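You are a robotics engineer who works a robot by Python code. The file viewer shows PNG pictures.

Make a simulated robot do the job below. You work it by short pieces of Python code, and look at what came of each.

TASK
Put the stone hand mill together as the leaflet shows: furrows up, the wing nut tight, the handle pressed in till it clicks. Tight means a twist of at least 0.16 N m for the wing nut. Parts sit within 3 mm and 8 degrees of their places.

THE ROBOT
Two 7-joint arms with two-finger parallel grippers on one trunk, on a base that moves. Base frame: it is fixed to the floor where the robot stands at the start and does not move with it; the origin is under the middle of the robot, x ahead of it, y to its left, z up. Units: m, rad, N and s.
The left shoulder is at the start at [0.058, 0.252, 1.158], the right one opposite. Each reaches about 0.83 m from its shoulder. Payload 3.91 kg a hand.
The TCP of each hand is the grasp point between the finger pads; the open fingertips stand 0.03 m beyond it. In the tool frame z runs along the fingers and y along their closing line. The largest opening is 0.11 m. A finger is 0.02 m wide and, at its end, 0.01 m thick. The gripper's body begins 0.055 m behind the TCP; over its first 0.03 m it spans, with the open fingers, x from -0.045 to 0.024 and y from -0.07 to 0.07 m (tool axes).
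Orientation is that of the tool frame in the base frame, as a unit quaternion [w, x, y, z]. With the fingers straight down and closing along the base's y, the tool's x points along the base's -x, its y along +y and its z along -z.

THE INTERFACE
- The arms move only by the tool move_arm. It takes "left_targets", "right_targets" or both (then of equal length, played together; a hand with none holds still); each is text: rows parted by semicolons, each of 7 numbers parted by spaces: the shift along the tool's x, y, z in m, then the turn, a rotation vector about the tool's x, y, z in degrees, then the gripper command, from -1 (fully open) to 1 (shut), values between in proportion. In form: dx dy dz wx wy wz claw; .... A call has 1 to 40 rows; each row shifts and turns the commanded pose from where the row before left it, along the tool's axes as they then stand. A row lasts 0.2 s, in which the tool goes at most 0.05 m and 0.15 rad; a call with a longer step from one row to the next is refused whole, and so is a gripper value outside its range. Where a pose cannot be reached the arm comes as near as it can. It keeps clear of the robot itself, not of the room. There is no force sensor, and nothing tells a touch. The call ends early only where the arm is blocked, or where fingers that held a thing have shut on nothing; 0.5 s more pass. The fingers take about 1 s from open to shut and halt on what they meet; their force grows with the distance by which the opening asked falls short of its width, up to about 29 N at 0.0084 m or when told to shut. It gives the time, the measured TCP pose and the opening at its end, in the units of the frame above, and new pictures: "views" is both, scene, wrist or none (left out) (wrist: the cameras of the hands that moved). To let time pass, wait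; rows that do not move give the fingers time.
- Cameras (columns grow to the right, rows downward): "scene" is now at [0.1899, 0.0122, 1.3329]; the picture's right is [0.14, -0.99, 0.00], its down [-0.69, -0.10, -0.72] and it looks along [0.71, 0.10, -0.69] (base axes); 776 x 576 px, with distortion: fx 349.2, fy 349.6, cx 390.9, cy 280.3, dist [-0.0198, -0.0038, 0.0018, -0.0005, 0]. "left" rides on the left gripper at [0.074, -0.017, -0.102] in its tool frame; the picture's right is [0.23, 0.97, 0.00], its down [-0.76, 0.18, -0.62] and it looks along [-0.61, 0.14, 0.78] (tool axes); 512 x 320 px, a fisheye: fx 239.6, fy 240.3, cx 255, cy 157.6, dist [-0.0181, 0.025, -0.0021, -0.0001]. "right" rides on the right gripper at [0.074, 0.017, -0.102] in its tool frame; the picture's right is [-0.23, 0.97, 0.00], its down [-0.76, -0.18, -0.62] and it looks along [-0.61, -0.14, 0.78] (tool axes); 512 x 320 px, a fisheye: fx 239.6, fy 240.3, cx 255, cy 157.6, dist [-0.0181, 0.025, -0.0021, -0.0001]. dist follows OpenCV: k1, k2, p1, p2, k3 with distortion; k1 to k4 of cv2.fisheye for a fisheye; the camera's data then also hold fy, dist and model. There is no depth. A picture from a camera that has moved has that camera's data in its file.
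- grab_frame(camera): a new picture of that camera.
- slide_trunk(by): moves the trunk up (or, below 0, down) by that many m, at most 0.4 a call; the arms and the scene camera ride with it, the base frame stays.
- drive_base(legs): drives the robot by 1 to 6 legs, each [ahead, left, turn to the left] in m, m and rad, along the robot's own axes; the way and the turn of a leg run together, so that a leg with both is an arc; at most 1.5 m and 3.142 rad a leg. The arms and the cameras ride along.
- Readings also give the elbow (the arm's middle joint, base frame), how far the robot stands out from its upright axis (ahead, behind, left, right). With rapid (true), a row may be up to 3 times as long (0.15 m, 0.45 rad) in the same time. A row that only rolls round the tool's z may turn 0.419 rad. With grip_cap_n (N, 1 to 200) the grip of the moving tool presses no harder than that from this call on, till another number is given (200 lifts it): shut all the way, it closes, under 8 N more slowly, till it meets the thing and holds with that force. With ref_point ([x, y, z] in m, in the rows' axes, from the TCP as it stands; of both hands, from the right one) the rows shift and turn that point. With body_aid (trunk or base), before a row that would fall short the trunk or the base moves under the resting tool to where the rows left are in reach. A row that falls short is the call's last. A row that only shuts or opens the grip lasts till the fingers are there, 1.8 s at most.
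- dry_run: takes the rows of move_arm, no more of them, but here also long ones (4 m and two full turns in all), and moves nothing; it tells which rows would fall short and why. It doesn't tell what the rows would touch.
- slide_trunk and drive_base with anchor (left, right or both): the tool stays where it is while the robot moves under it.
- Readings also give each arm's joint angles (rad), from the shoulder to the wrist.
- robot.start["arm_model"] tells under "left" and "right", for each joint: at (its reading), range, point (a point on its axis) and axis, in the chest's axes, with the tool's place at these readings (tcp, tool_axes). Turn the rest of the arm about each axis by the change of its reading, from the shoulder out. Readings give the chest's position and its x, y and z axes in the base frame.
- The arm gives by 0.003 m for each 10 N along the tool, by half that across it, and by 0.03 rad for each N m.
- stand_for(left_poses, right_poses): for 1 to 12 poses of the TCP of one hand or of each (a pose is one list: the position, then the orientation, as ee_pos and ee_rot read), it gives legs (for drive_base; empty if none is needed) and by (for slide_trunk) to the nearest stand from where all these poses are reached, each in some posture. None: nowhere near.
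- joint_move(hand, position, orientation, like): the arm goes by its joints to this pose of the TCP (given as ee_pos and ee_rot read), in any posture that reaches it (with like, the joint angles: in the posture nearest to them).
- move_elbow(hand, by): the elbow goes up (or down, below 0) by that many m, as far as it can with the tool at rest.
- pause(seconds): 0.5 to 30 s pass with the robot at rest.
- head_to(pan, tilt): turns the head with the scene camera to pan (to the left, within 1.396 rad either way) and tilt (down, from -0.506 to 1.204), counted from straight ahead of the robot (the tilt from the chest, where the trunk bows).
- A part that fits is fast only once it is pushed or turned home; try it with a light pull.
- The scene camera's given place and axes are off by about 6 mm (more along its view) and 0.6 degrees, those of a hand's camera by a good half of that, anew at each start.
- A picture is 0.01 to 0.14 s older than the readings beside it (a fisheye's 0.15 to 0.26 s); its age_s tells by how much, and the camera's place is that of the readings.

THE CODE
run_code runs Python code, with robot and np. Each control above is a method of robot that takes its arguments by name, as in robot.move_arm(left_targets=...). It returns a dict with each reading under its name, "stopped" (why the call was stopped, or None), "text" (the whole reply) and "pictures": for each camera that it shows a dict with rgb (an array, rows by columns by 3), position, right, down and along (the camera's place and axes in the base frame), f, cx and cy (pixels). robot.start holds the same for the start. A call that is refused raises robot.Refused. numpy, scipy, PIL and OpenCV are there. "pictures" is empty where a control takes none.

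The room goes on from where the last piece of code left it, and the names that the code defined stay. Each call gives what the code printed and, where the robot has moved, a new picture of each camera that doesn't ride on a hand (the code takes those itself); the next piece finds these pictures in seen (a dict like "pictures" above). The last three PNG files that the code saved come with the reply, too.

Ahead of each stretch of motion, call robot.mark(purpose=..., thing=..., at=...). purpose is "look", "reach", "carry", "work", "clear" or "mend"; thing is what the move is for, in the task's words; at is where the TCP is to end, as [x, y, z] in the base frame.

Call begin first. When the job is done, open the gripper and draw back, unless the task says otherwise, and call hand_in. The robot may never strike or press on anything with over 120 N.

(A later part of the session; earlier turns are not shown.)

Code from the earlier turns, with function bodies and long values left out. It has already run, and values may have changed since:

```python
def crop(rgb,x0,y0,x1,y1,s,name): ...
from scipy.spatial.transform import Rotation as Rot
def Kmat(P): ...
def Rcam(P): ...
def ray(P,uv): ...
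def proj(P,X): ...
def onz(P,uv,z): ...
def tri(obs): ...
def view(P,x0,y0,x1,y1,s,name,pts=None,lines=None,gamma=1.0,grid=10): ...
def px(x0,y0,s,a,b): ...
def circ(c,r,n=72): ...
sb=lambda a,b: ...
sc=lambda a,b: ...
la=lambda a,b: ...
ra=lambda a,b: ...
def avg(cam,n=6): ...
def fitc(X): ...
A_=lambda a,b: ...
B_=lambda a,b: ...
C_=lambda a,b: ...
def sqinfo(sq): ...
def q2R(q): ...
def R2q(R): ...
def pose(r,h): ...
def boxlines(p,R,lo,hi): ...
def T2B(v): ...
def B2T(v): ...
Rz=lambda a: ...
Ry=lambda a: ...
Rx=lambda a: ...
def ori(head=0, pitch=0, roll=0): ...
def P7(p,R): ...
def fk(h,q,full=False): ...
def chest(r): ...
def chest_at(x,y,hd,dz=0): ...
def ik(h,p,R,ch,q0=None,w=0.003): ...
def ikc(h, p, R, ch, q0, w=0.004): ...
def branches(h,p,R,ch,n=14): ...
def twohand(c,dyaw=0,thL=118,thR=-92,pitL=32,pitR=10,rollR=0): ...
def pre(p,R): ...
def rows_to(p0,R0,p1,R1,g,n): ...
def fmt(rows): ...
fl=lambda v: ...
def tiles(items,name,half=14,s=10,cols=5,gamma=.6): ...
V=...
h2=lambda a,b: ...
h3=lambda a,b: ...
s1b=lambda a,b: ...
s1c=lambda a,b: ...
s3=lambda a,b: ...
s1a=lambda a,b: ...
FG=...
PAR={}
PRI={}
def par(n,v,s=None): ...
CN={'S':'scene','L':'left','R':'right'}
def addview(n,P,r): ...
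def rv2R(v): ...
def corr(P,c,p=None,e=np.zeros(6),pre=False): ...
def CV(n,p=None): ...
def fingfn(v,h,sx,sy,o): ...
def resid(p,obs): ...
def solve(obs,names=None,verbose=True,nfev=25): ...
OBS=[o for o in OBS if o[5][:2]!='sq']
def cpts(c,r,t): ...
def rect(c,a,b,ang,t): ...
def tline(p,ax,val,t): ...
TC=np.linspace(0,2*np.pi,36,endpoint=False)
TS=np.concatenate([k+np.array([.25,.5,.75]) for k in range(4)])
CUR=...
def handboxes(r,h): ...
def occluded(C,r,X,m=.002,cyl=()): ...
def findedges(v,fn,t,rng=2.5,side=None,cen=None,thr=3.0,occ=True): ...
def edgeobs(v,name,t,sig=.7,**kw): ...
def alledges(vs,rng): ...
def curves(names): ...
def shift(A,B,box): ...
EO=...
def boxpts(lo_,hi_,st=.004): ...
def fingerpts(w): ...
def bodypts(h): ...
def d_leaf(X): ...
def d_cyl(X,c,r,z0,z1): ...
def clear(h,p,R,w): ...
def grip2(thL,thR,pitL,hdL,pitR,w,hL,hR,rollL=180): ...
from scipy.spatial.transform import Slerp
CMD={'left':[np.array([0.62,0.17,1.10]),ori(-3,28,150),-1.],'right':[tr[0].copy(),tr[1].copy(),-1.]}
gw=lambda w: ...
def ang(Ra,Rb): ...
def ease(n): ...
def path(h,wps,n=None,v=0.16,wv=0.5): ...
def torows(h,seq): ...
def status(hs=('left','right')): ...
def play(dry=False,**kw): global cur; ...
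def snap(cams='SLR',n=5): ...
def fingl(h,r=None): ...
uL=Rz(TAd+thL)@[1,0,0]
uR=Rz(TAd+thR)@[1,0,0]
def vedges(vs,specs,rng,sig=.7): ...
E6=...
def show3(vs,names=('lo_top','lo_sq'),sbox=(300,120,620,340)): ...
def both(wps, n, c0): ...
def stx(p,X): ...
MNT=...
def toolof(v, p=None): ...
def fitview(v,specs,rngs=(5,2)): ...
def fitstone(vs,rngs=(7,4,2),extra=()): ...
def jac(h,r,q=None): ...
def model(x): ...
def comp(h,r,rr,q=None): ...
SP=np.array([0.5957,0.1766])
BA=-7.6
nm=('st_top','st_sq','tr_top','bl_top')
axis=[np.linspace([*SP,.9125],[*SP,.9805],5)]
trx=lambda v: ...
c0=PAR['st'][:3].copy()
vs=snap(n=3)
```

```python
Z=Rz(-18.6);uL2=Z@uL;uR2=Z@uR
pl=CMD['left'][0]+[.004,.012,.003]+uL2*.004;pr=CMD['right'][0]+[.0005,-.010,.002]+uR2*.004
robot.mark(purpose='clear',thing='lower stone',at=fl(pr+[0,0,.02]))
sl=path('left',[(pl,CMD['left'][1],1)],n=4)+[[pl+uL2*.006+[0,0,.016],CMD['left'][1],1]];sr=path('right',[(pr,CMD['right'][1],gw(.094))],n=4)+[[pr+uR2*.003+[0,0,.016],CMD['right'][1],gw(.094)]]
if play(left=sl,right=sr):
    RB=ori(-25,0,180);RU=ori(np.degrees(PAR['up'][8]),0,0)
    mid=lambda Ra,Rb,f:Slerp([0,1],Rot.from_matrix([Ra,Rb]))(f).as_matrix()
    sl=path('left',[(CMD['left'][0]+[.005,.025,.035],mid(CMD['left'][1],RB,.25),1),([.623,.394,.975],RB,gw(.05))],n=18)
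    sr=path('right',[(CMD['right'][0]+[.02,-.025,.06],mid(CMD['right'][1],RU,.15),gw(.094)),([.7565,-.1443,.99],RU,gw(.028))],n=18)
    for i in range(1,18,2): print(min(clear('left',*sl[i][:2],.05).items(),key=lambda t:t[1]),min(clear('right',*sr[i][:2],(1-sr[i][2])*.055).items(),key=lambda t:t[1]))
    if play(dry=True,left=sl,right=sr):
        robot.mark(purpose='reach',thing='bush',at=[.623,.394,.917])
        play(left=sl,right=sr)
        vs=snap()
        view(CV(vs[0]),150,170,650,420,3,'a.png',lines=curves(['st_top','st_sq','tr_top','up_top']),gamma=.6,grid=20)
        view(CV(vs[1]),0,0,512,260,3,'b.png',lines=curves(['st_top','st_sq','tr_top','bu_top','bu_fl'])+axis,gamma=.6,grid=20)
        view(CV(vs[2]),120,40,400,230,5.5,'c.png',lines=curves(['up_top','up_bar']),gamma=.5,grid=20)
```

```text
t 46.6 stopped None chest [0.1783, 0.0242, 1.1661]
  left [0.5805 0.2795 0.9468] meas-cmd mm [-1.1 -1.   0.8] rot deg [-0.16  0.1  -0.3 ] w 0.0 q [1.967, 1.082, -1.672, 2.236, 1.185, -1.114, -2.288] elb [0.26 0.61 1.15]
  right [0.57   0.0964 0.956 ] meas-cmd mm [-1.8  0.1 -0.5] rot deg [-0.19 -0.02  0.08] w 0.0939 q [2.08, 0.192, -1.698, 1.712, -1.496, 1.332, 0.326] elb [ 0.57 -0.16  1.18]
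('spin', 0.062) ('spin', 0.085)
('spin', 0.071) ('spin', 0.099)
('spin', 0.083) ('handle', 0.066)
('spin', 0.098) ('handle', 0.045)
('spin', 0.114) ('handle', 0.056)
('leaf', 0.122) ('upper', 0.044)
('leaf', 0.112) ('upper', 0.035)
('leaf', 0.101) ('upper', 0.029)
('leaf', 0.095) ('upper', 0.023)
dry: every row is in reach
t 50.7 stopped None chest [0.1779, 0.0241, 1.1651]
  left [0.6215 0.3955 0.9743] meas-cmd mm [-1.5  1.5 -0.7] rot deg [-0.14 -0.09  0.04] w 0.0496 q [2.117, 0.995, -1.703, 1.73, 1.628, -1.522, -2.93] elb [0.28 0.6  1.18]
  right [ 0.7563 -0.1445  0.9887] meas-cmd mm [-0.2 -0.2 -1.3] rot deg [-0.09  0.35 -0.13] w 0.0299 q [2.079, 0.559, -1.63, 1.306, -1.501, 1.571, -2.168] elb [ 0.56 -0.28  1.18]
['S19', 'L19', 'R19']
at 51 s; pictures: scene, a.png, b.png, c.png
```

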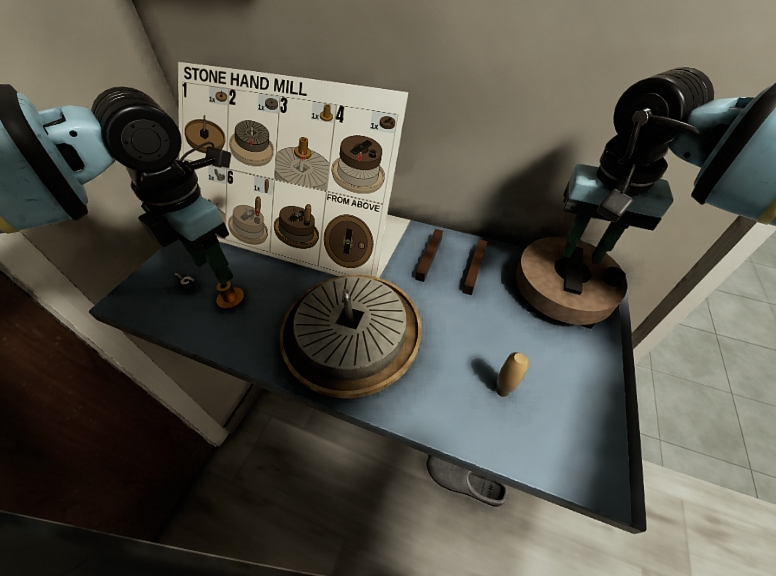

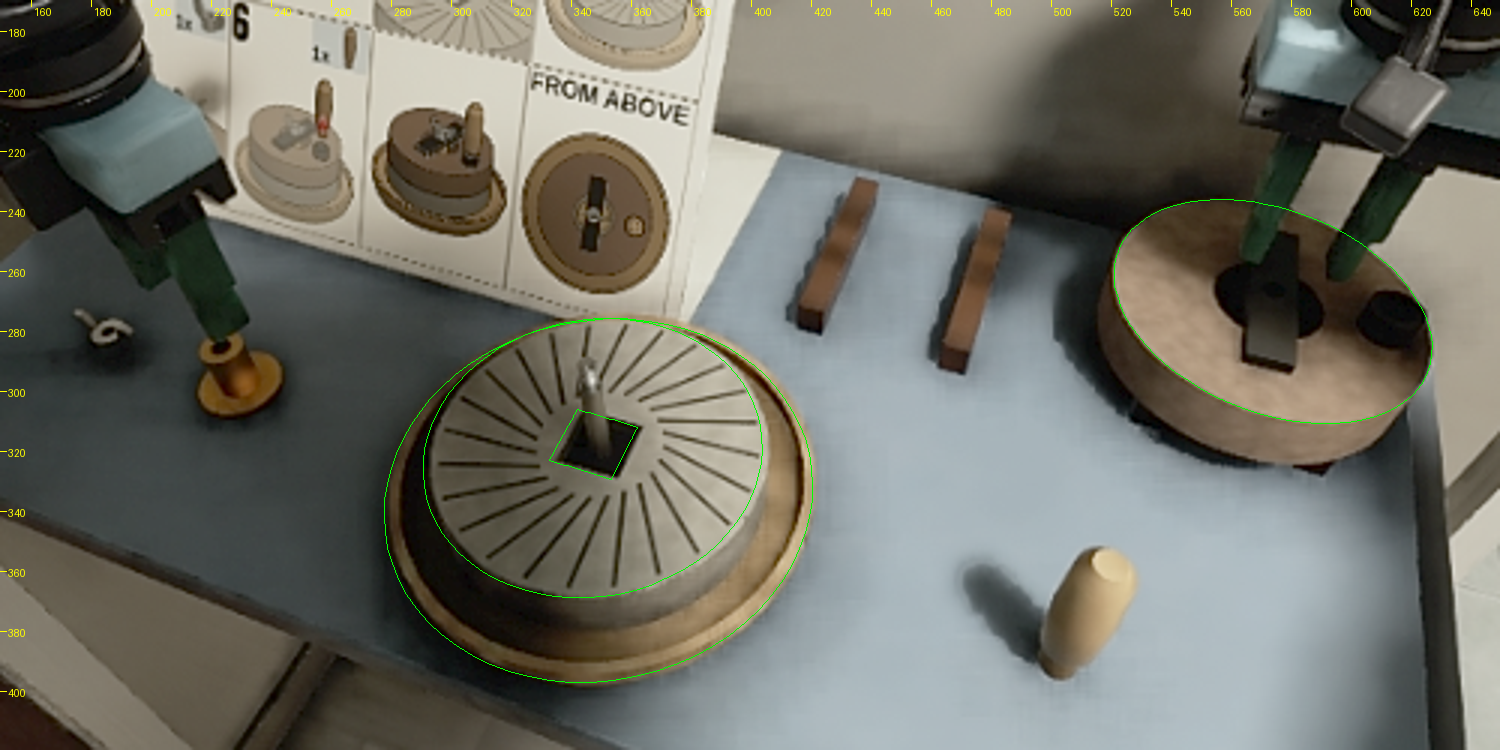

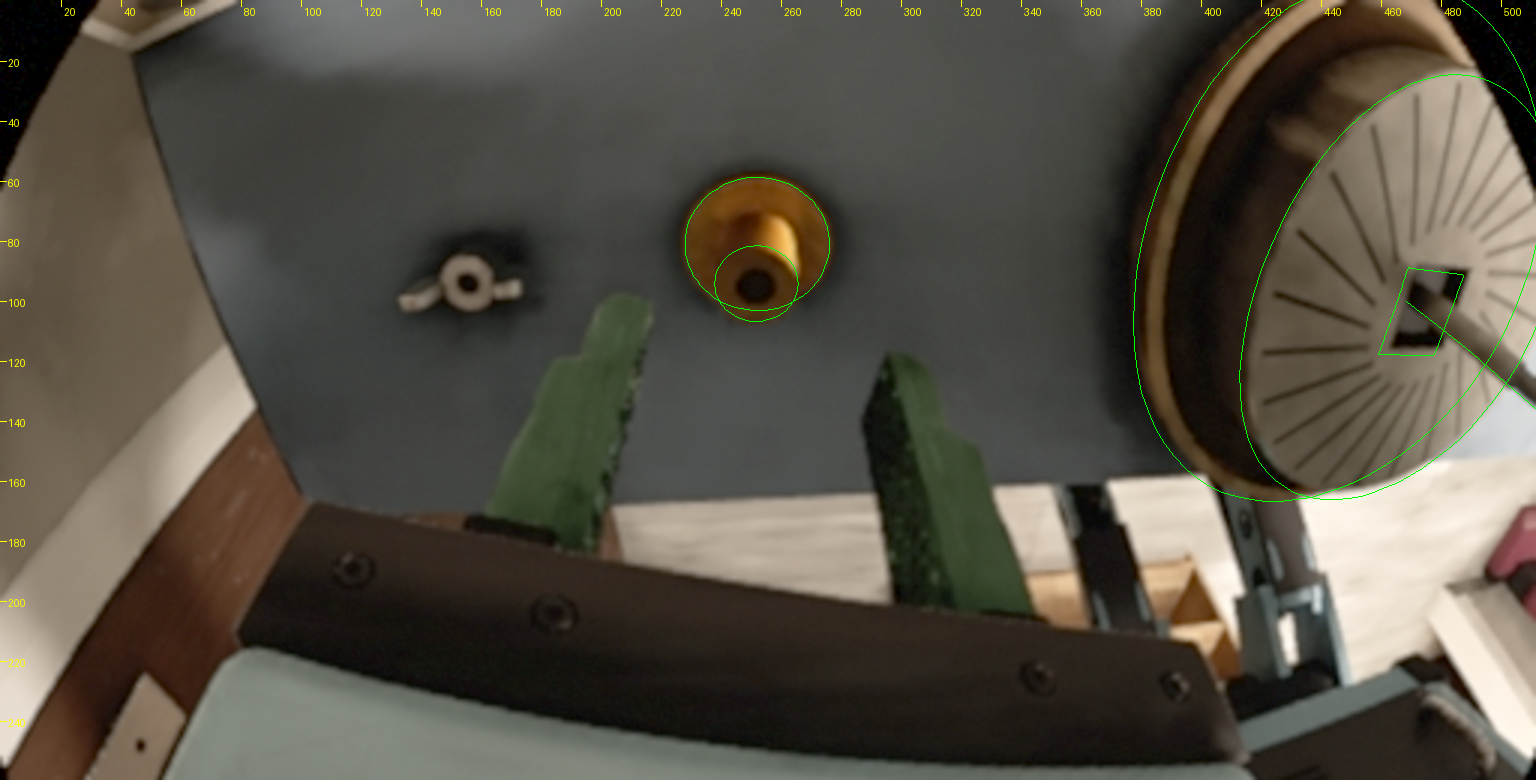

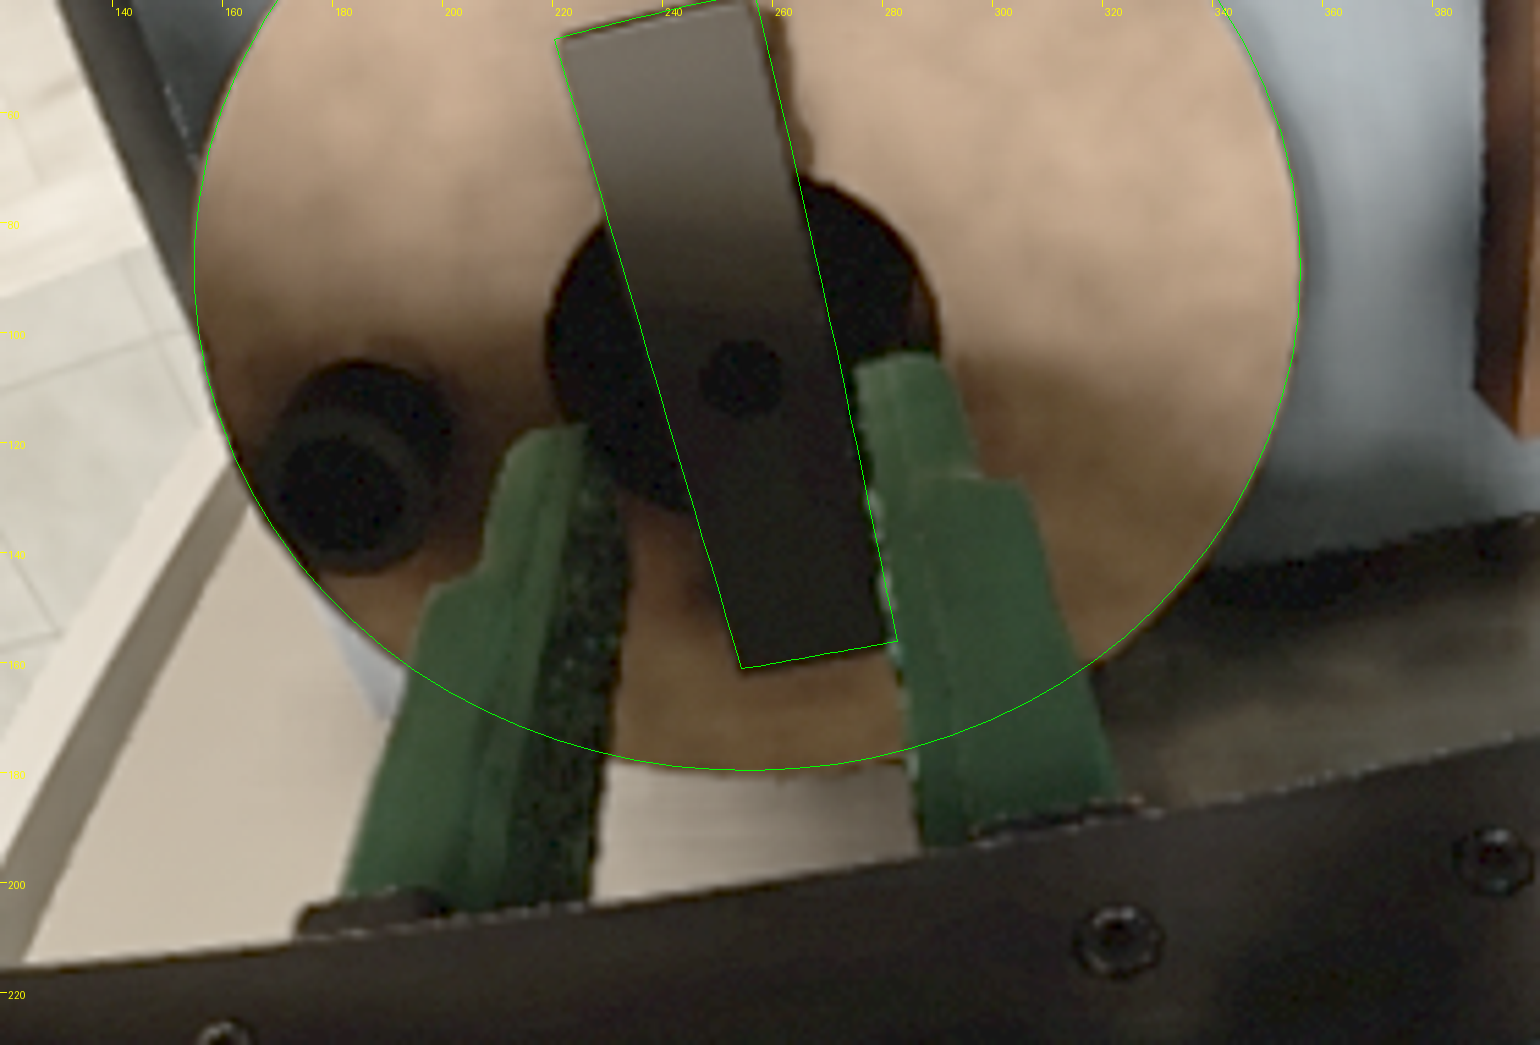

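```python
print('tray shift px',shift(V['S4'][0],V['S19'][0],(300,380,400,402)),shift(V['S4'][0],V['S19'][0],(408,300,428,360)),'bush',shift(V['S4'][0],V['S19'][0],(212,290,248,312)),'handle',shift(V['S4'][0],V['S19'][0],(500,345,535,400)),'leaf',shift(V['S4'][0],V['S19'][0],(330,225,380,268)))
view(CV('S19'),265,265,430,405,9,'a.png',gamma=.6)
view(CV('L19'),120,50,290,125,9,'b.png',gamma=.5)
view(CV('R19'),155,60,300,150,10,'c.png',gamma=.4)
```

```text
tray shift px [ 2.4501 -0.7527] [ 1.2729 -0.267 ] bush [-0.1251 -0.0621] handle [-0.0029  0.045 ] leaf [0.1371 0.1476]
at 51 s; pictures: a.png, b.png, c.png
```

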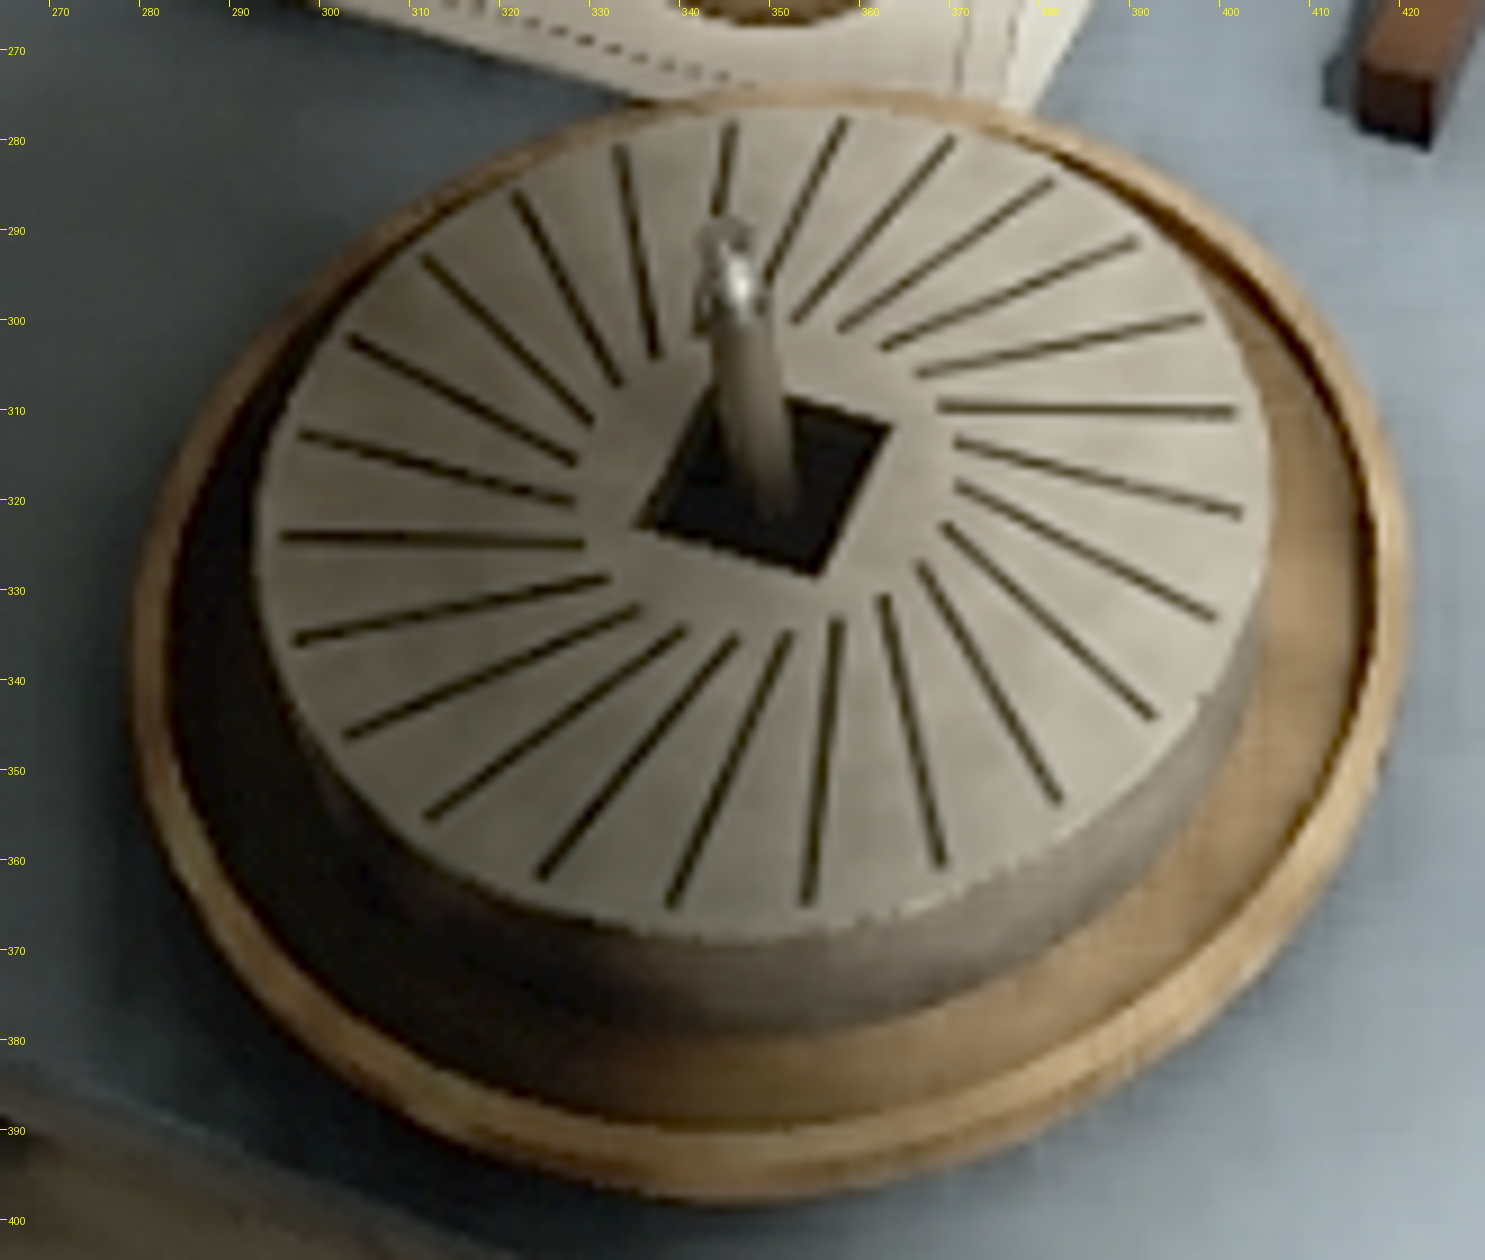

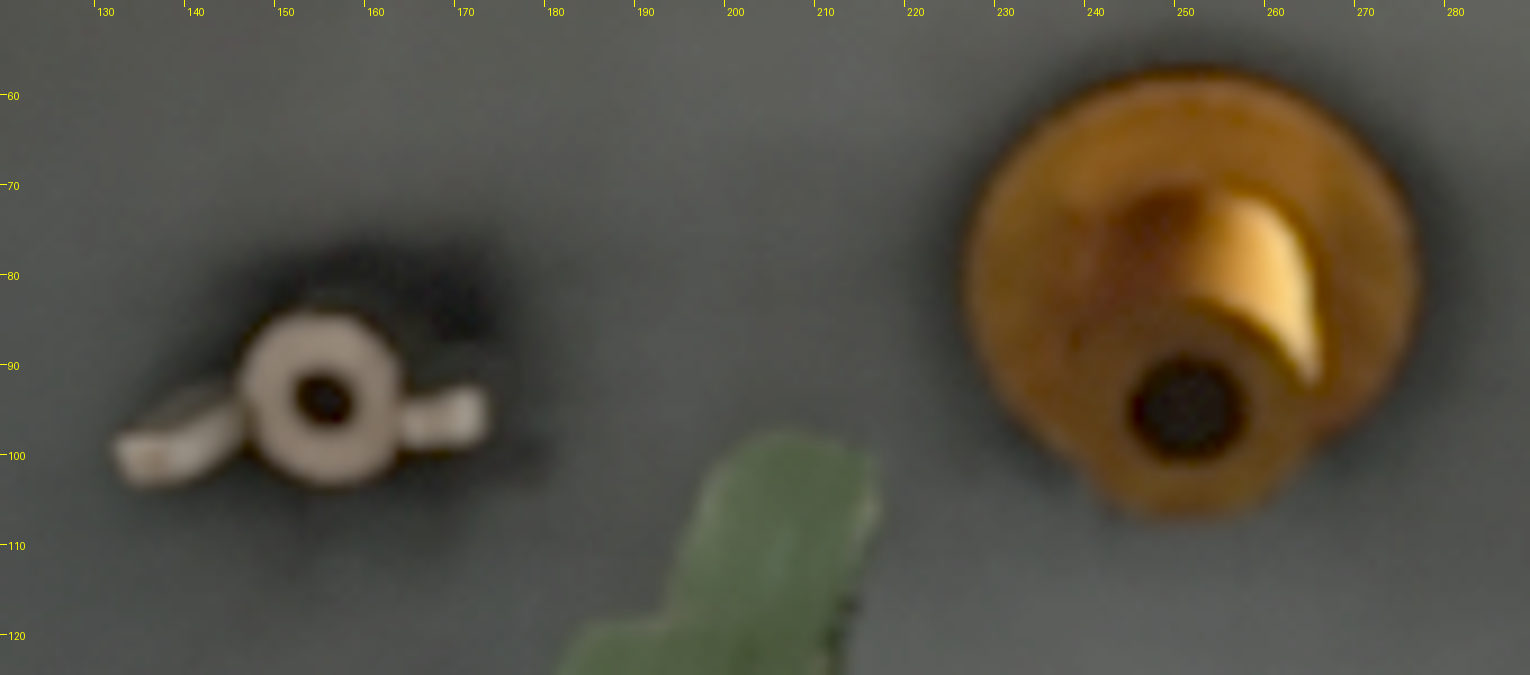

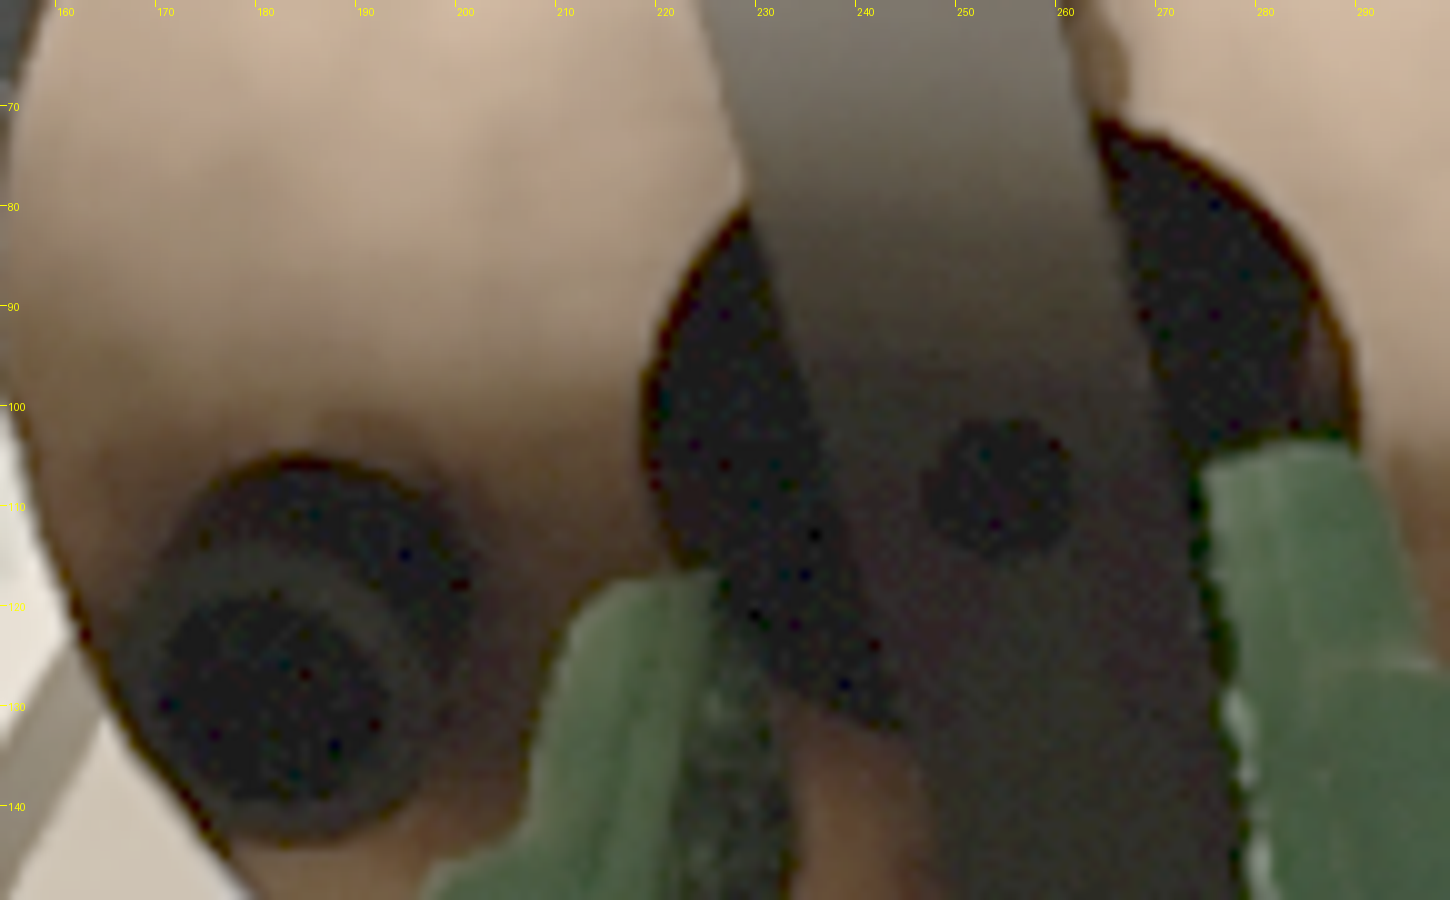

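```python
def handfn(v,sx,sy,w):
    P=V[v][0];t,M=MNT[v[0]]
    def fn(p):
        o,R=toolof(v,p);f=p['fing'];return (o+R@[sx*f[0],sy*w/2,f[1]])[None]
    return fn
OBS=[o for o in OBS if not(o[5]=='fing' and o[0][0]!='S')]
for v,h,sx,sy,o,uv in FG:
    if v[0]!='S': OBS.append((v,handfn(v,sx,sy,.11),np.array([uv]),None,.7,'fing'))
for v in V: PRI['v_'+v]=(np.zeros(6),np.array([.0007]*3+[.0015]*3))
def ptobs(v,k,uv,s=.5): OBS.append((v,(lambda p,k=k:p[k][None]),np.array([uv]),None,s,k))
l19=lambda a,b:px(120,50,9,a,b);r19=lambda a,b:px(155,60,10,a,b)
ptobs('L19','btop',l19(1187,410));ptobs('L19','ntop',l19(325,400));ptobs('R19','uhole',r19(999,487));ptobs('L15','btop',px(100,0,3.5,94,331))
par('sp2',[0.596,0.1745]);par('spr',[.005]);par('st2',[0.596,0.174,0.921,np.radians(-7)]);par('eye',[.027,.0053]);par('sock',[.058,.014,.013,.009])
def silh(c,r,C,sg,t):
    d=np.array(c[:2])-C[:2];n=np.array([-d[1],d[0]])/np.linalg.norm(d);q=np.array(c[:2])+sg*r*n;return np.c_[q[0]+0*t,q[1]+0*t,t]
def silobs(v,cf,rf,t,rng=2,sig=.7):
    out=[];C=CV(v)['position']
    for sg in(1,-1):
        fn=lambda p,t,sg=sg:silh(cf(p),rf(p),C,sg,t);tt,uv,n=findedges(v,fn,t,rng=rng)
        if len(tt): out.append((v,(lambda p,fn=fn,tt=tt:fn(p,tt)),uv,n,sig,'sil'))
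    return out
CUR['tr2']=lambda p,t:cpts([*p['sp2'],p['tr'][2]],p['tr'][3],t)
CUR['s2_top']=lambda p,t:cpts(p['st2'][:3],p['lo'][3],t);CUR['s2_sq']=lambda p,t:rect(p['st2'][:3],p['lo'][5],p['lo'][5],p['st2'][3],t)
CUR['eye']=lambda p,t:cpts(p['up'][:3],p['eye'][0],t);CUR['uh']=lambda p,t:cpts(p['up'][:3]+[0,0,p['up'][5]],p['eye'][1],t)
sockc=lambda p:p['up'][:3]+rv2R([0,0,p['up'][8]])@[0,-p['sock'][0],0]
CUR['so_top']=lambda p,t:cpts(sockc(p)+[0,0,p['sock'][1]],p['sock'][2],t);CUR['so_bot']=lambda p,t:cpts(sockc(p),p['sock'][2],t);CUR['so_in']=lambda p,t:cpts(sockc(p)+[0,0,p['sock'][1]],p['sock'][3],t)
CUR['bu_bot']=lambda p,t:cpts([*p['bu'][:2],p['tb'][0]],p['bu'][5],t)
print(tri([(CV('R19'),r19(272,700)),(CV('S2'),h2(1231,546))]),sockc(PAR))
PAR['bu'][:]=[0.6225,0.394,0.908,0.011,0.879,0.022]
TE=np.radians(np.r_[np.arange(35,130,12),np.arange(215,310,12)])
for rng in(3,1.8):
    E19=vedges(['S19','L19'],[('tr2',TC,-1),('s2_top',TC,None),('s2_sq',TS,None)],rng)+vedges(['L19'],[('tr2',TC[5:13],None)],rng)+vedges(['L19','L15'],[('bu_top',TC[::2],-1),('bu_fl',TC[::2],-1),('bu_bot',TC[::2],1)],rng)+vedges(['S19','R19'],[('up_top',TC,None),('eye',TE,None)],rng)+vedges(['R19'],[('uh',TC[::3],None),('up_bar',np.linspace(.05,3.95,40),None),('so_in',TC[::3],None)],rng)+vedges(['S0','S2','S19','R19','R2'],[('so_top',TC[::2],-1),('so_bot',TC[::2],1)],rng)
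    for v in('S19','L19'): E19+=silobs(v,lambda p:p['sp2'],lambda p:p['spr'][0],np.linspace(.925,.958,8),rng)
    for v in('S0','S1','S2','L2','R2'): E19+=silobs(v,lambda p:p['tr'][:2],lambda p:p['spr'][0],np.linspace(.925,.958,6),1.5)
    used={o[0] for o in OBS+EO+E6+E19}
    solve(OBS+EO+E6+E19,names=[n for n in PAR if n!='st' and (n[:2]!='v_' or n[2:] in used)],verbose=rng<2,nfev=8)
view(CV('S19'),200,230,640,410,3.5,'a.png',lines=curves(['s2_top','s2_sq','tr2','up_top','so_top','eye','bu_top']),gamma=.6,grid=20)
view(CV('L19'),200,0,512,180,5,'b.png',lines=curves(['s2_top','s2_sq','tr2','bu_top','bu_fl']),gamma=.6,grid=20)
view(CV('R19'),155,60,300,150,10,'c.png',lines=curves(['eye','uh','so_top','so_bot','so_in','up_bar']),gamma=.4)
```

```text
(array([ 0.7493, -0.2015,  0.943 ]), [[0.4, -0.2], [0.3, -0.0]]) [ 0.7483 -0.2018  0.9281]
code21:65: RuntimeWarning: invalid value encountered in sqrt
  PAR.update(un(s.x));sd=np.sqrt(np.diag(np.linalg.pinv(s.jac.T@s.jac)));sd=un(sd)
cost 238.73881338889217 2055
cam_S [-0.0048 -0.0066  0.0019  0.0007 -0.0003  0.0032] +- [0.0008 0.0009 0.0013 0.0018 0.0015 0.0011]
cam_L [-0.0001  0.0005 -0.0029 -0.0027  0.0065 -0.0052] +- [0.0003 0.0006 0.0009 0.0024 0.0024 0.0012]
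cam_R [ 0.0003 -0.0007 -0.0024  0.0015  0.0008 -0.005 ] +- [0.0004 0.0006 0.0009 0.0028 0.0028 0.0014]
int_S [ 0.001  -0.6444  0.02  ] +- [0.0021 0.4852 0.5743]
int_L [-0.0017 -0.0616 -0.4267] +- [0.0014 0.5804 0.4876]
int_R [0.0004 0.03   0.3479] +- [0.0021 0.5957 0.543 ]
pre [-0.0005 -0.0007  0.    ] +- [0.0007 0.001  0.0013]
fing [0.0096 0.0295 0.0105] +- [0.0002 0.0007 0.0008]
htop [ 0.5591 -0.0499  0.9602] +- [0.0005 0.0005 0.001 ]
sptop [0.5961 0.1767 0.9789] +- [0.0005 0.0005 0.001 ]
btop [0.6231 0.395  0.9056] +- [0.0005 0.0005 0.001 ]
ntop [0.6355 0.4837 0.8823] +- [0.0006 0.0008 0.0012]
uhole [ 0.7572 -0.1445  0.9347] +- [0.0008 0.0005 0.0013]
leafc [0.7384 0.2201 0.9318] +- [0.0006 0.0005 0.0012]
leafh [0.734  0.1949 0.9327] +- [0.0009 0.0006 0.0013]
leafTR [0.8452 0.1445 1.1363] +- [0.0022 0.0008 0.0012]
leafBL [0.7589 0.5825 0.8739] +- [0.0028 0.0026 0.0028]
lo [0.7843 0.0434 0.9262 0.0797 0.0315 0.0315 0.2104] +- [0.0004 0.0003 0.0009 0.0001 0.0003 0.0002 0.0198]
up [ 0.7574 -0.1444  0.9269  0.0799  0.0338  0.0067  0.0245  0.1015 -0.1413] +- [0.0005 0.0004 0.0009 0.0001 0.0003 0.0004 0.0003 0.0005 0.0037]
tr [0.5967 0.1768 0.8932 0.1043] +- [0.0004 0.0003 0.001  0.0002]
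bl [ 0.0298 -0.1388  0.9108  0.8879] +- [0.0007 0.0224 0.0011 0.0011]
tb [ 0.8741 -0.1291  0.4548  0.8618 -0.1368  0.66  ] +- [0.0012 0.0018 0.0006 0.0013 0.0013 0.01  ]
bu [0.623  0.3949 0.9047 0.0113 0.876  0.0218] +- [0.0005 0.0005 0.0012 0.0003 0.0012 0.0002]
sp2 [0.5972 0.1736] +- [0.0006 0.0005]
spr [0.0048] +- [0.0001]
st2 [ 0.5983  0.1746  0.9197 -0.0943] +- [0.0005 0.0005 0.001  0.036 ]
eye [       0.0279 -7634843.5166] +- [0.0002    nan]
sock [        0.0572         0.0155         0.0136 -25214098.1411] +- [0.0003 0.0006 0.0002 0.    ]
at 51 s; pictures: a.png, b.png, c.png
```

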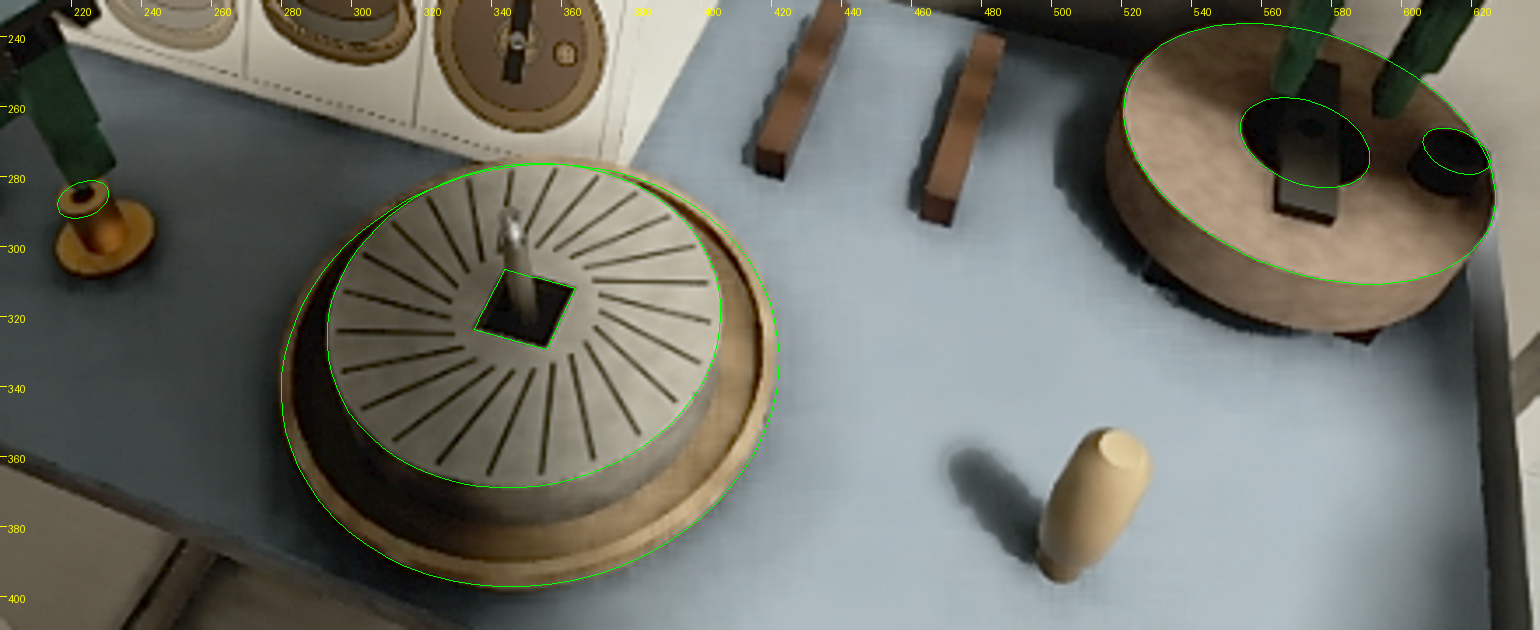

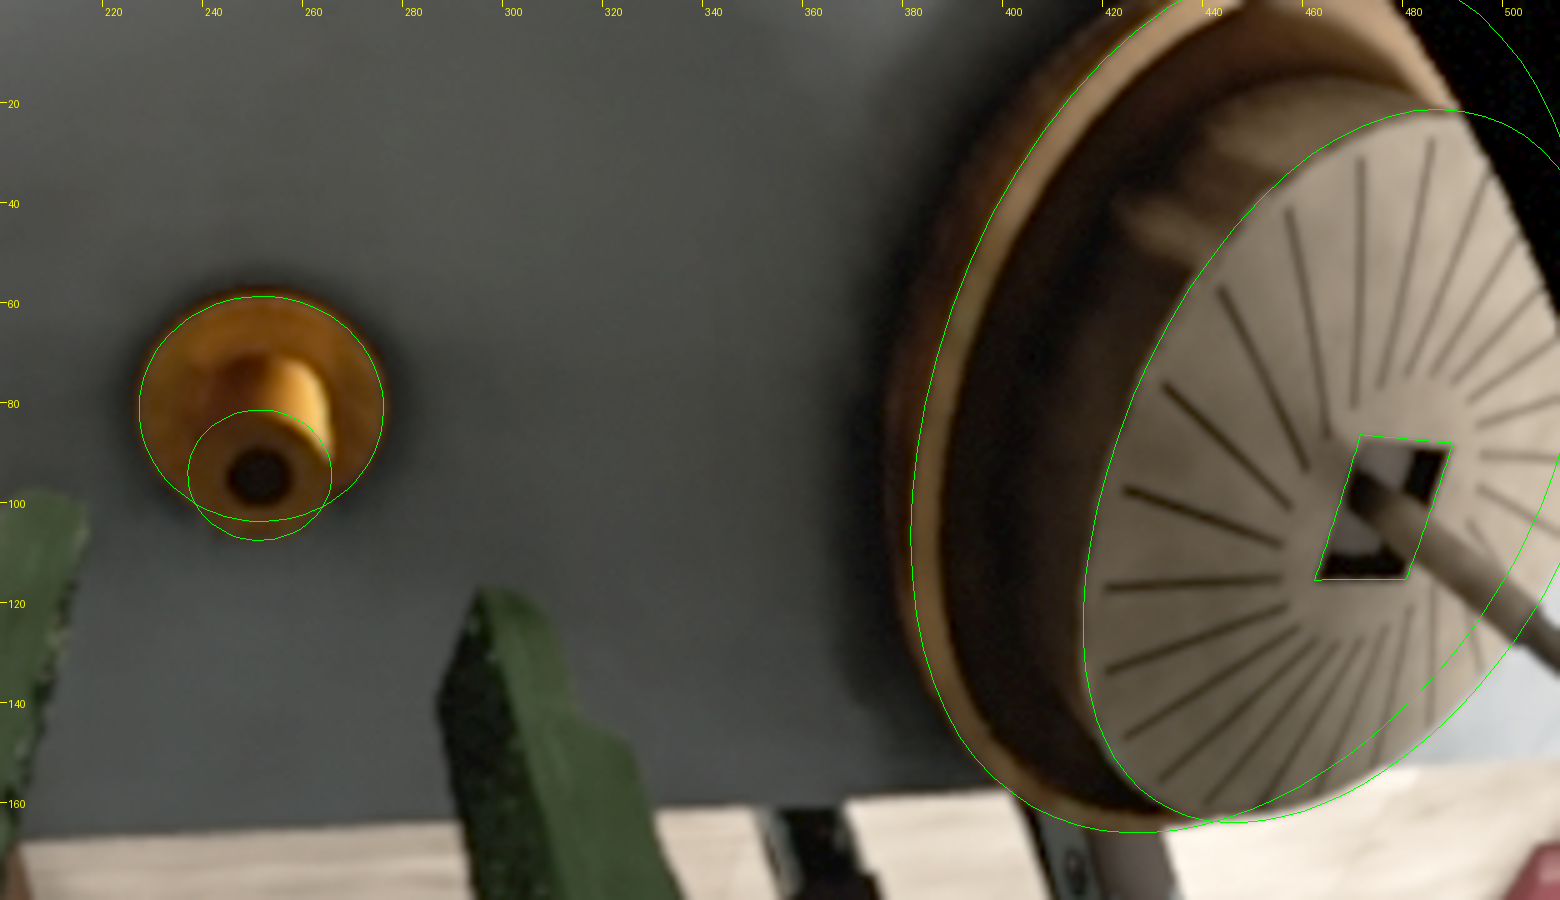

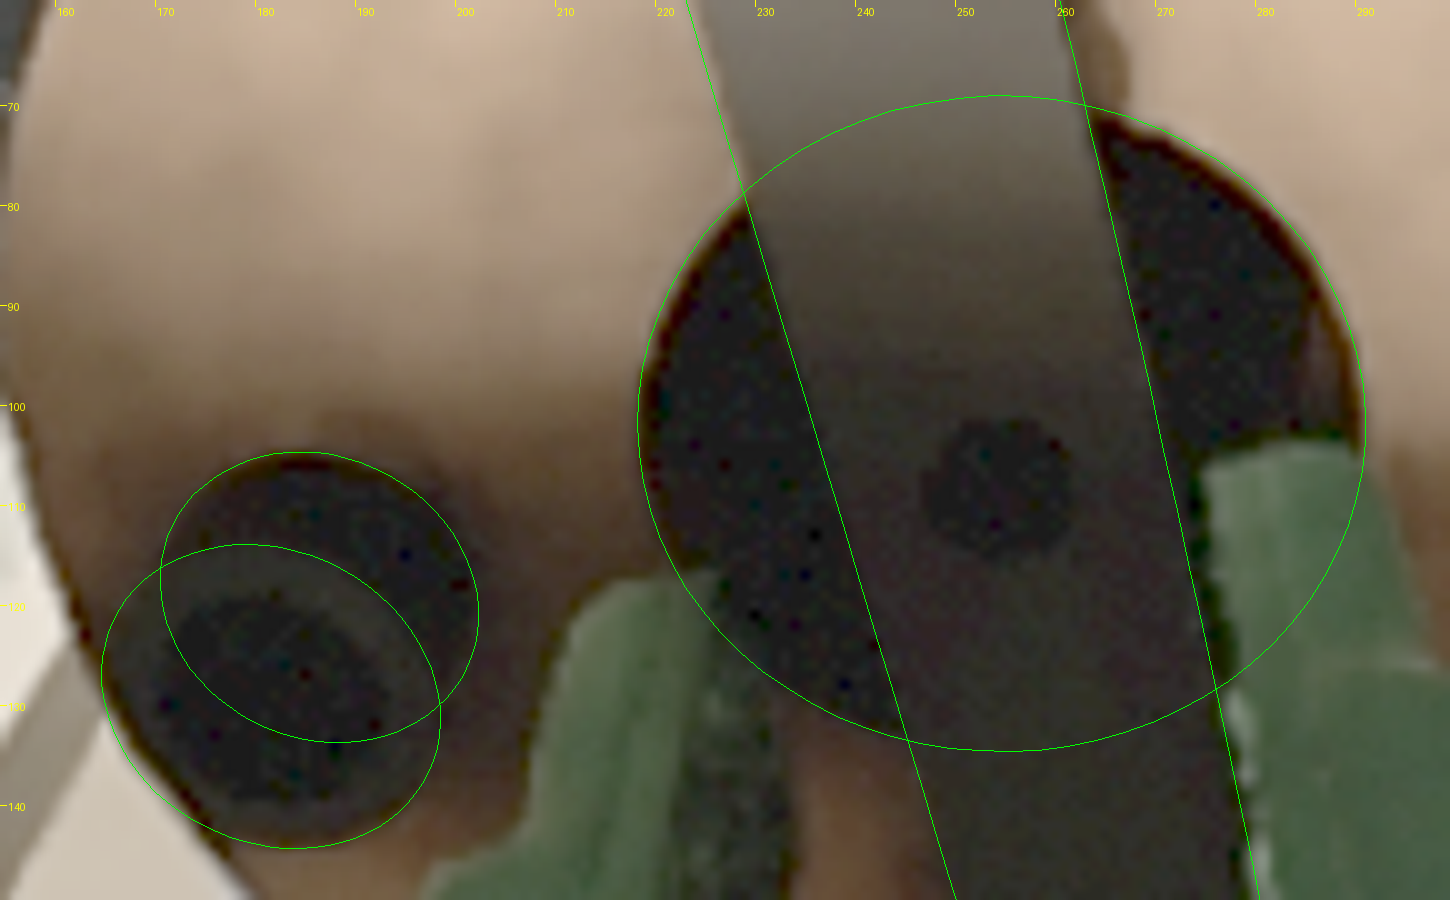

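```python
par('eye',[.0279,.005],[.003,.001]);par('sock',[.0572,.0155,.0136,.009],[.003]*4)
def off(v):
    h=CN[v[0]];p,R=toolof(v);print(v,'tool',p,'off mm',((p-CMD[h][0])*1e3).round(1),np.degrees(Rot.from_matrix(R@CMD[h][1].T).as_rotvec()).round(2));return p-CMD[h][0]
oL=off('L19');oR=off('R19')
gb=np.r_[PAR['btop'][:2],0.9155]
robot.mark(purpose='reach',thing='bush',at=fl(gb))
sl=path('left',[(gb-oL,RB,gw(.04))],n=5);sl.append([sl[-1][0],RB,1])
play(left=sl)
vg=snap('L')[0]
view(CV(vg),170,50,340,190,8,'a.png',lines=curves(['bu_top','bu_fl']),gamma=.6)
```

```text
L19 tool [0.6215 0.3933 0.9734] off mm [-1.5 -0.7 -1.6] [-0.08 -0.08  0.14]
R19 tool [ 0.7564 -0.1438  0.9896] off mm [-0.1  0.5 -0.4] [ 0.02  0.28 -0.17]
t 52.7 stopped None chest [0.178, 0.0241, 1.1651]
  left [0.624  0.3959 0.9161] meas-cmd mm [-0.6  0.3 -1. ] rot deg [0.02 0.11 0.29] w 0.0207 q [2.005, 0.981, -1.724, 1.7, 1.555, -1.421, -2.939] elb [0.29 0.6  1.15]
['L20']
at 53 s; pictures: scene, a.png
```

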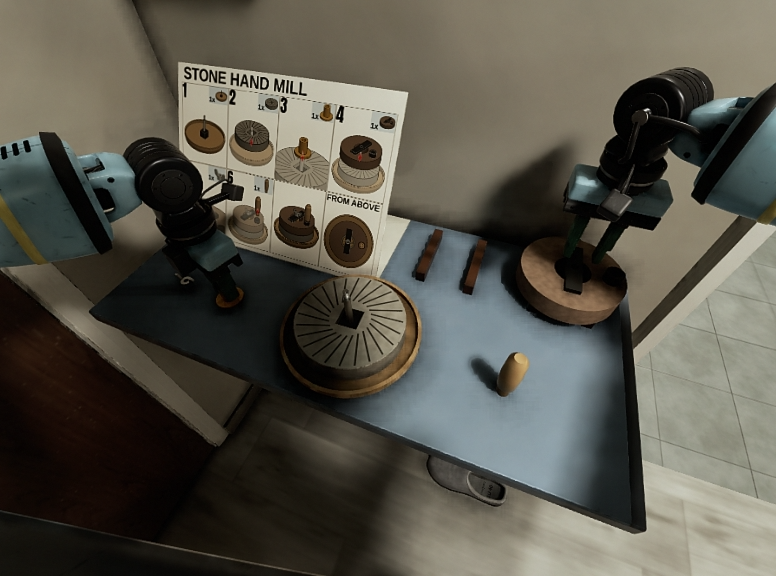

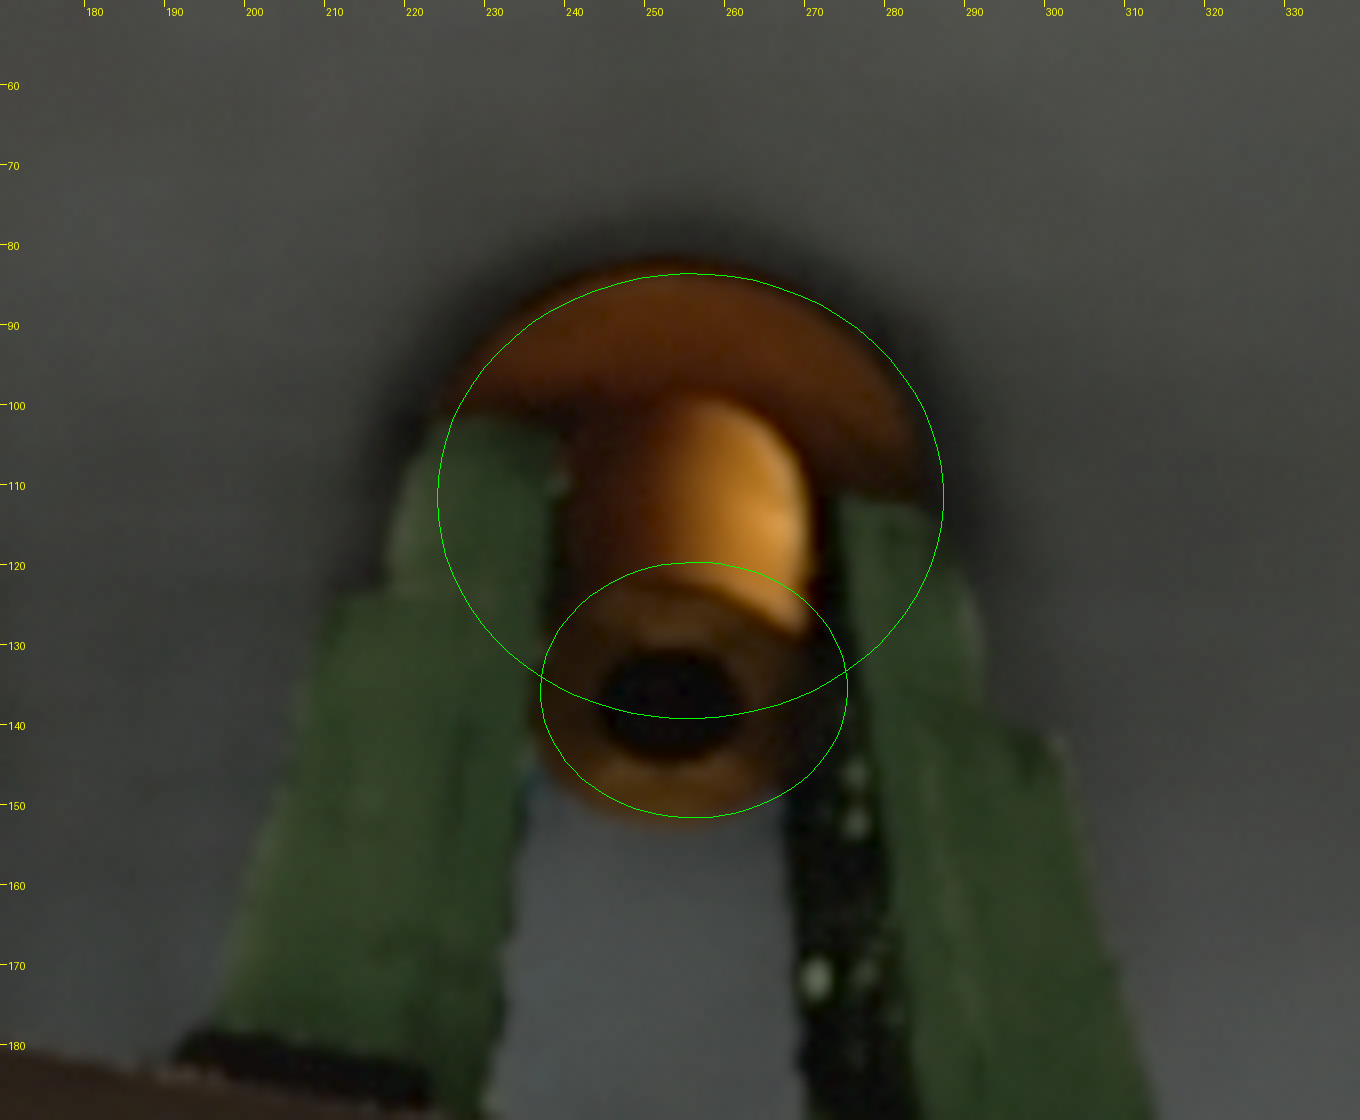

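```python
def intool(v,uv,z):
    C=CV(v);p,R=toolof(v);o=R.T@(C['position']-p);d=R.T@ray(C,uv);return o+d*(z-o[2])/d[2]
print([intool(vg,px(170,50,8,670,706),z) for z in(.009,.010,.011)])
SP=PAR['sp2'].copy()
robot.mark(purpose='carry',thing='bush',at=fl([*SP,.963]))
p0=CMD['left'][0]
sl=path('left',[(p0+[0,-.008,.05],RB,1),([0.607,0.27,1.03],RB,1),(np.r_[SP,1.033]-oL,RB,1)],n=12)
if play(dry=True,left=sl):
    play(left=sl);vs=snap('SL')
    axis=[np.linspace([*SP,.9125],[*SP,.979],5)]
    view(CV(vs[0]),290,230,410,340,11,'a.png',lines=curves(['s2_sq'])+axis,gamma=.6)
    view(CV(vs[1]),130,0,390,190,5.5,'b.png',lines=curves(['s2_top','s2_sq','tr2'])+axis,gamma=.6)
```

```text
[array([ 0.0006, -0.0004,  0.009 ]), array([-0.    , -0.0003,  0.01  ]), array([-0.0007, -0.0001,  0.011 ])]
dry: every row is in reach
t 55.5 stopped None chest [0.1781, 0.0239, 1.1651]
  left [0.601  0.176  1.0346] meas-cmd mm [2.3 1.7 0. ] rot deg [0.02 0.11 0.29] w 0.0207 q [2.211, 0.546, -1.628, 1.813, 1.758, -1.578, -2.398] elb [0.39 0.5  1.21]
['S21', 'L21']
at 56 s; pictures: scene, a.png, b.png
```

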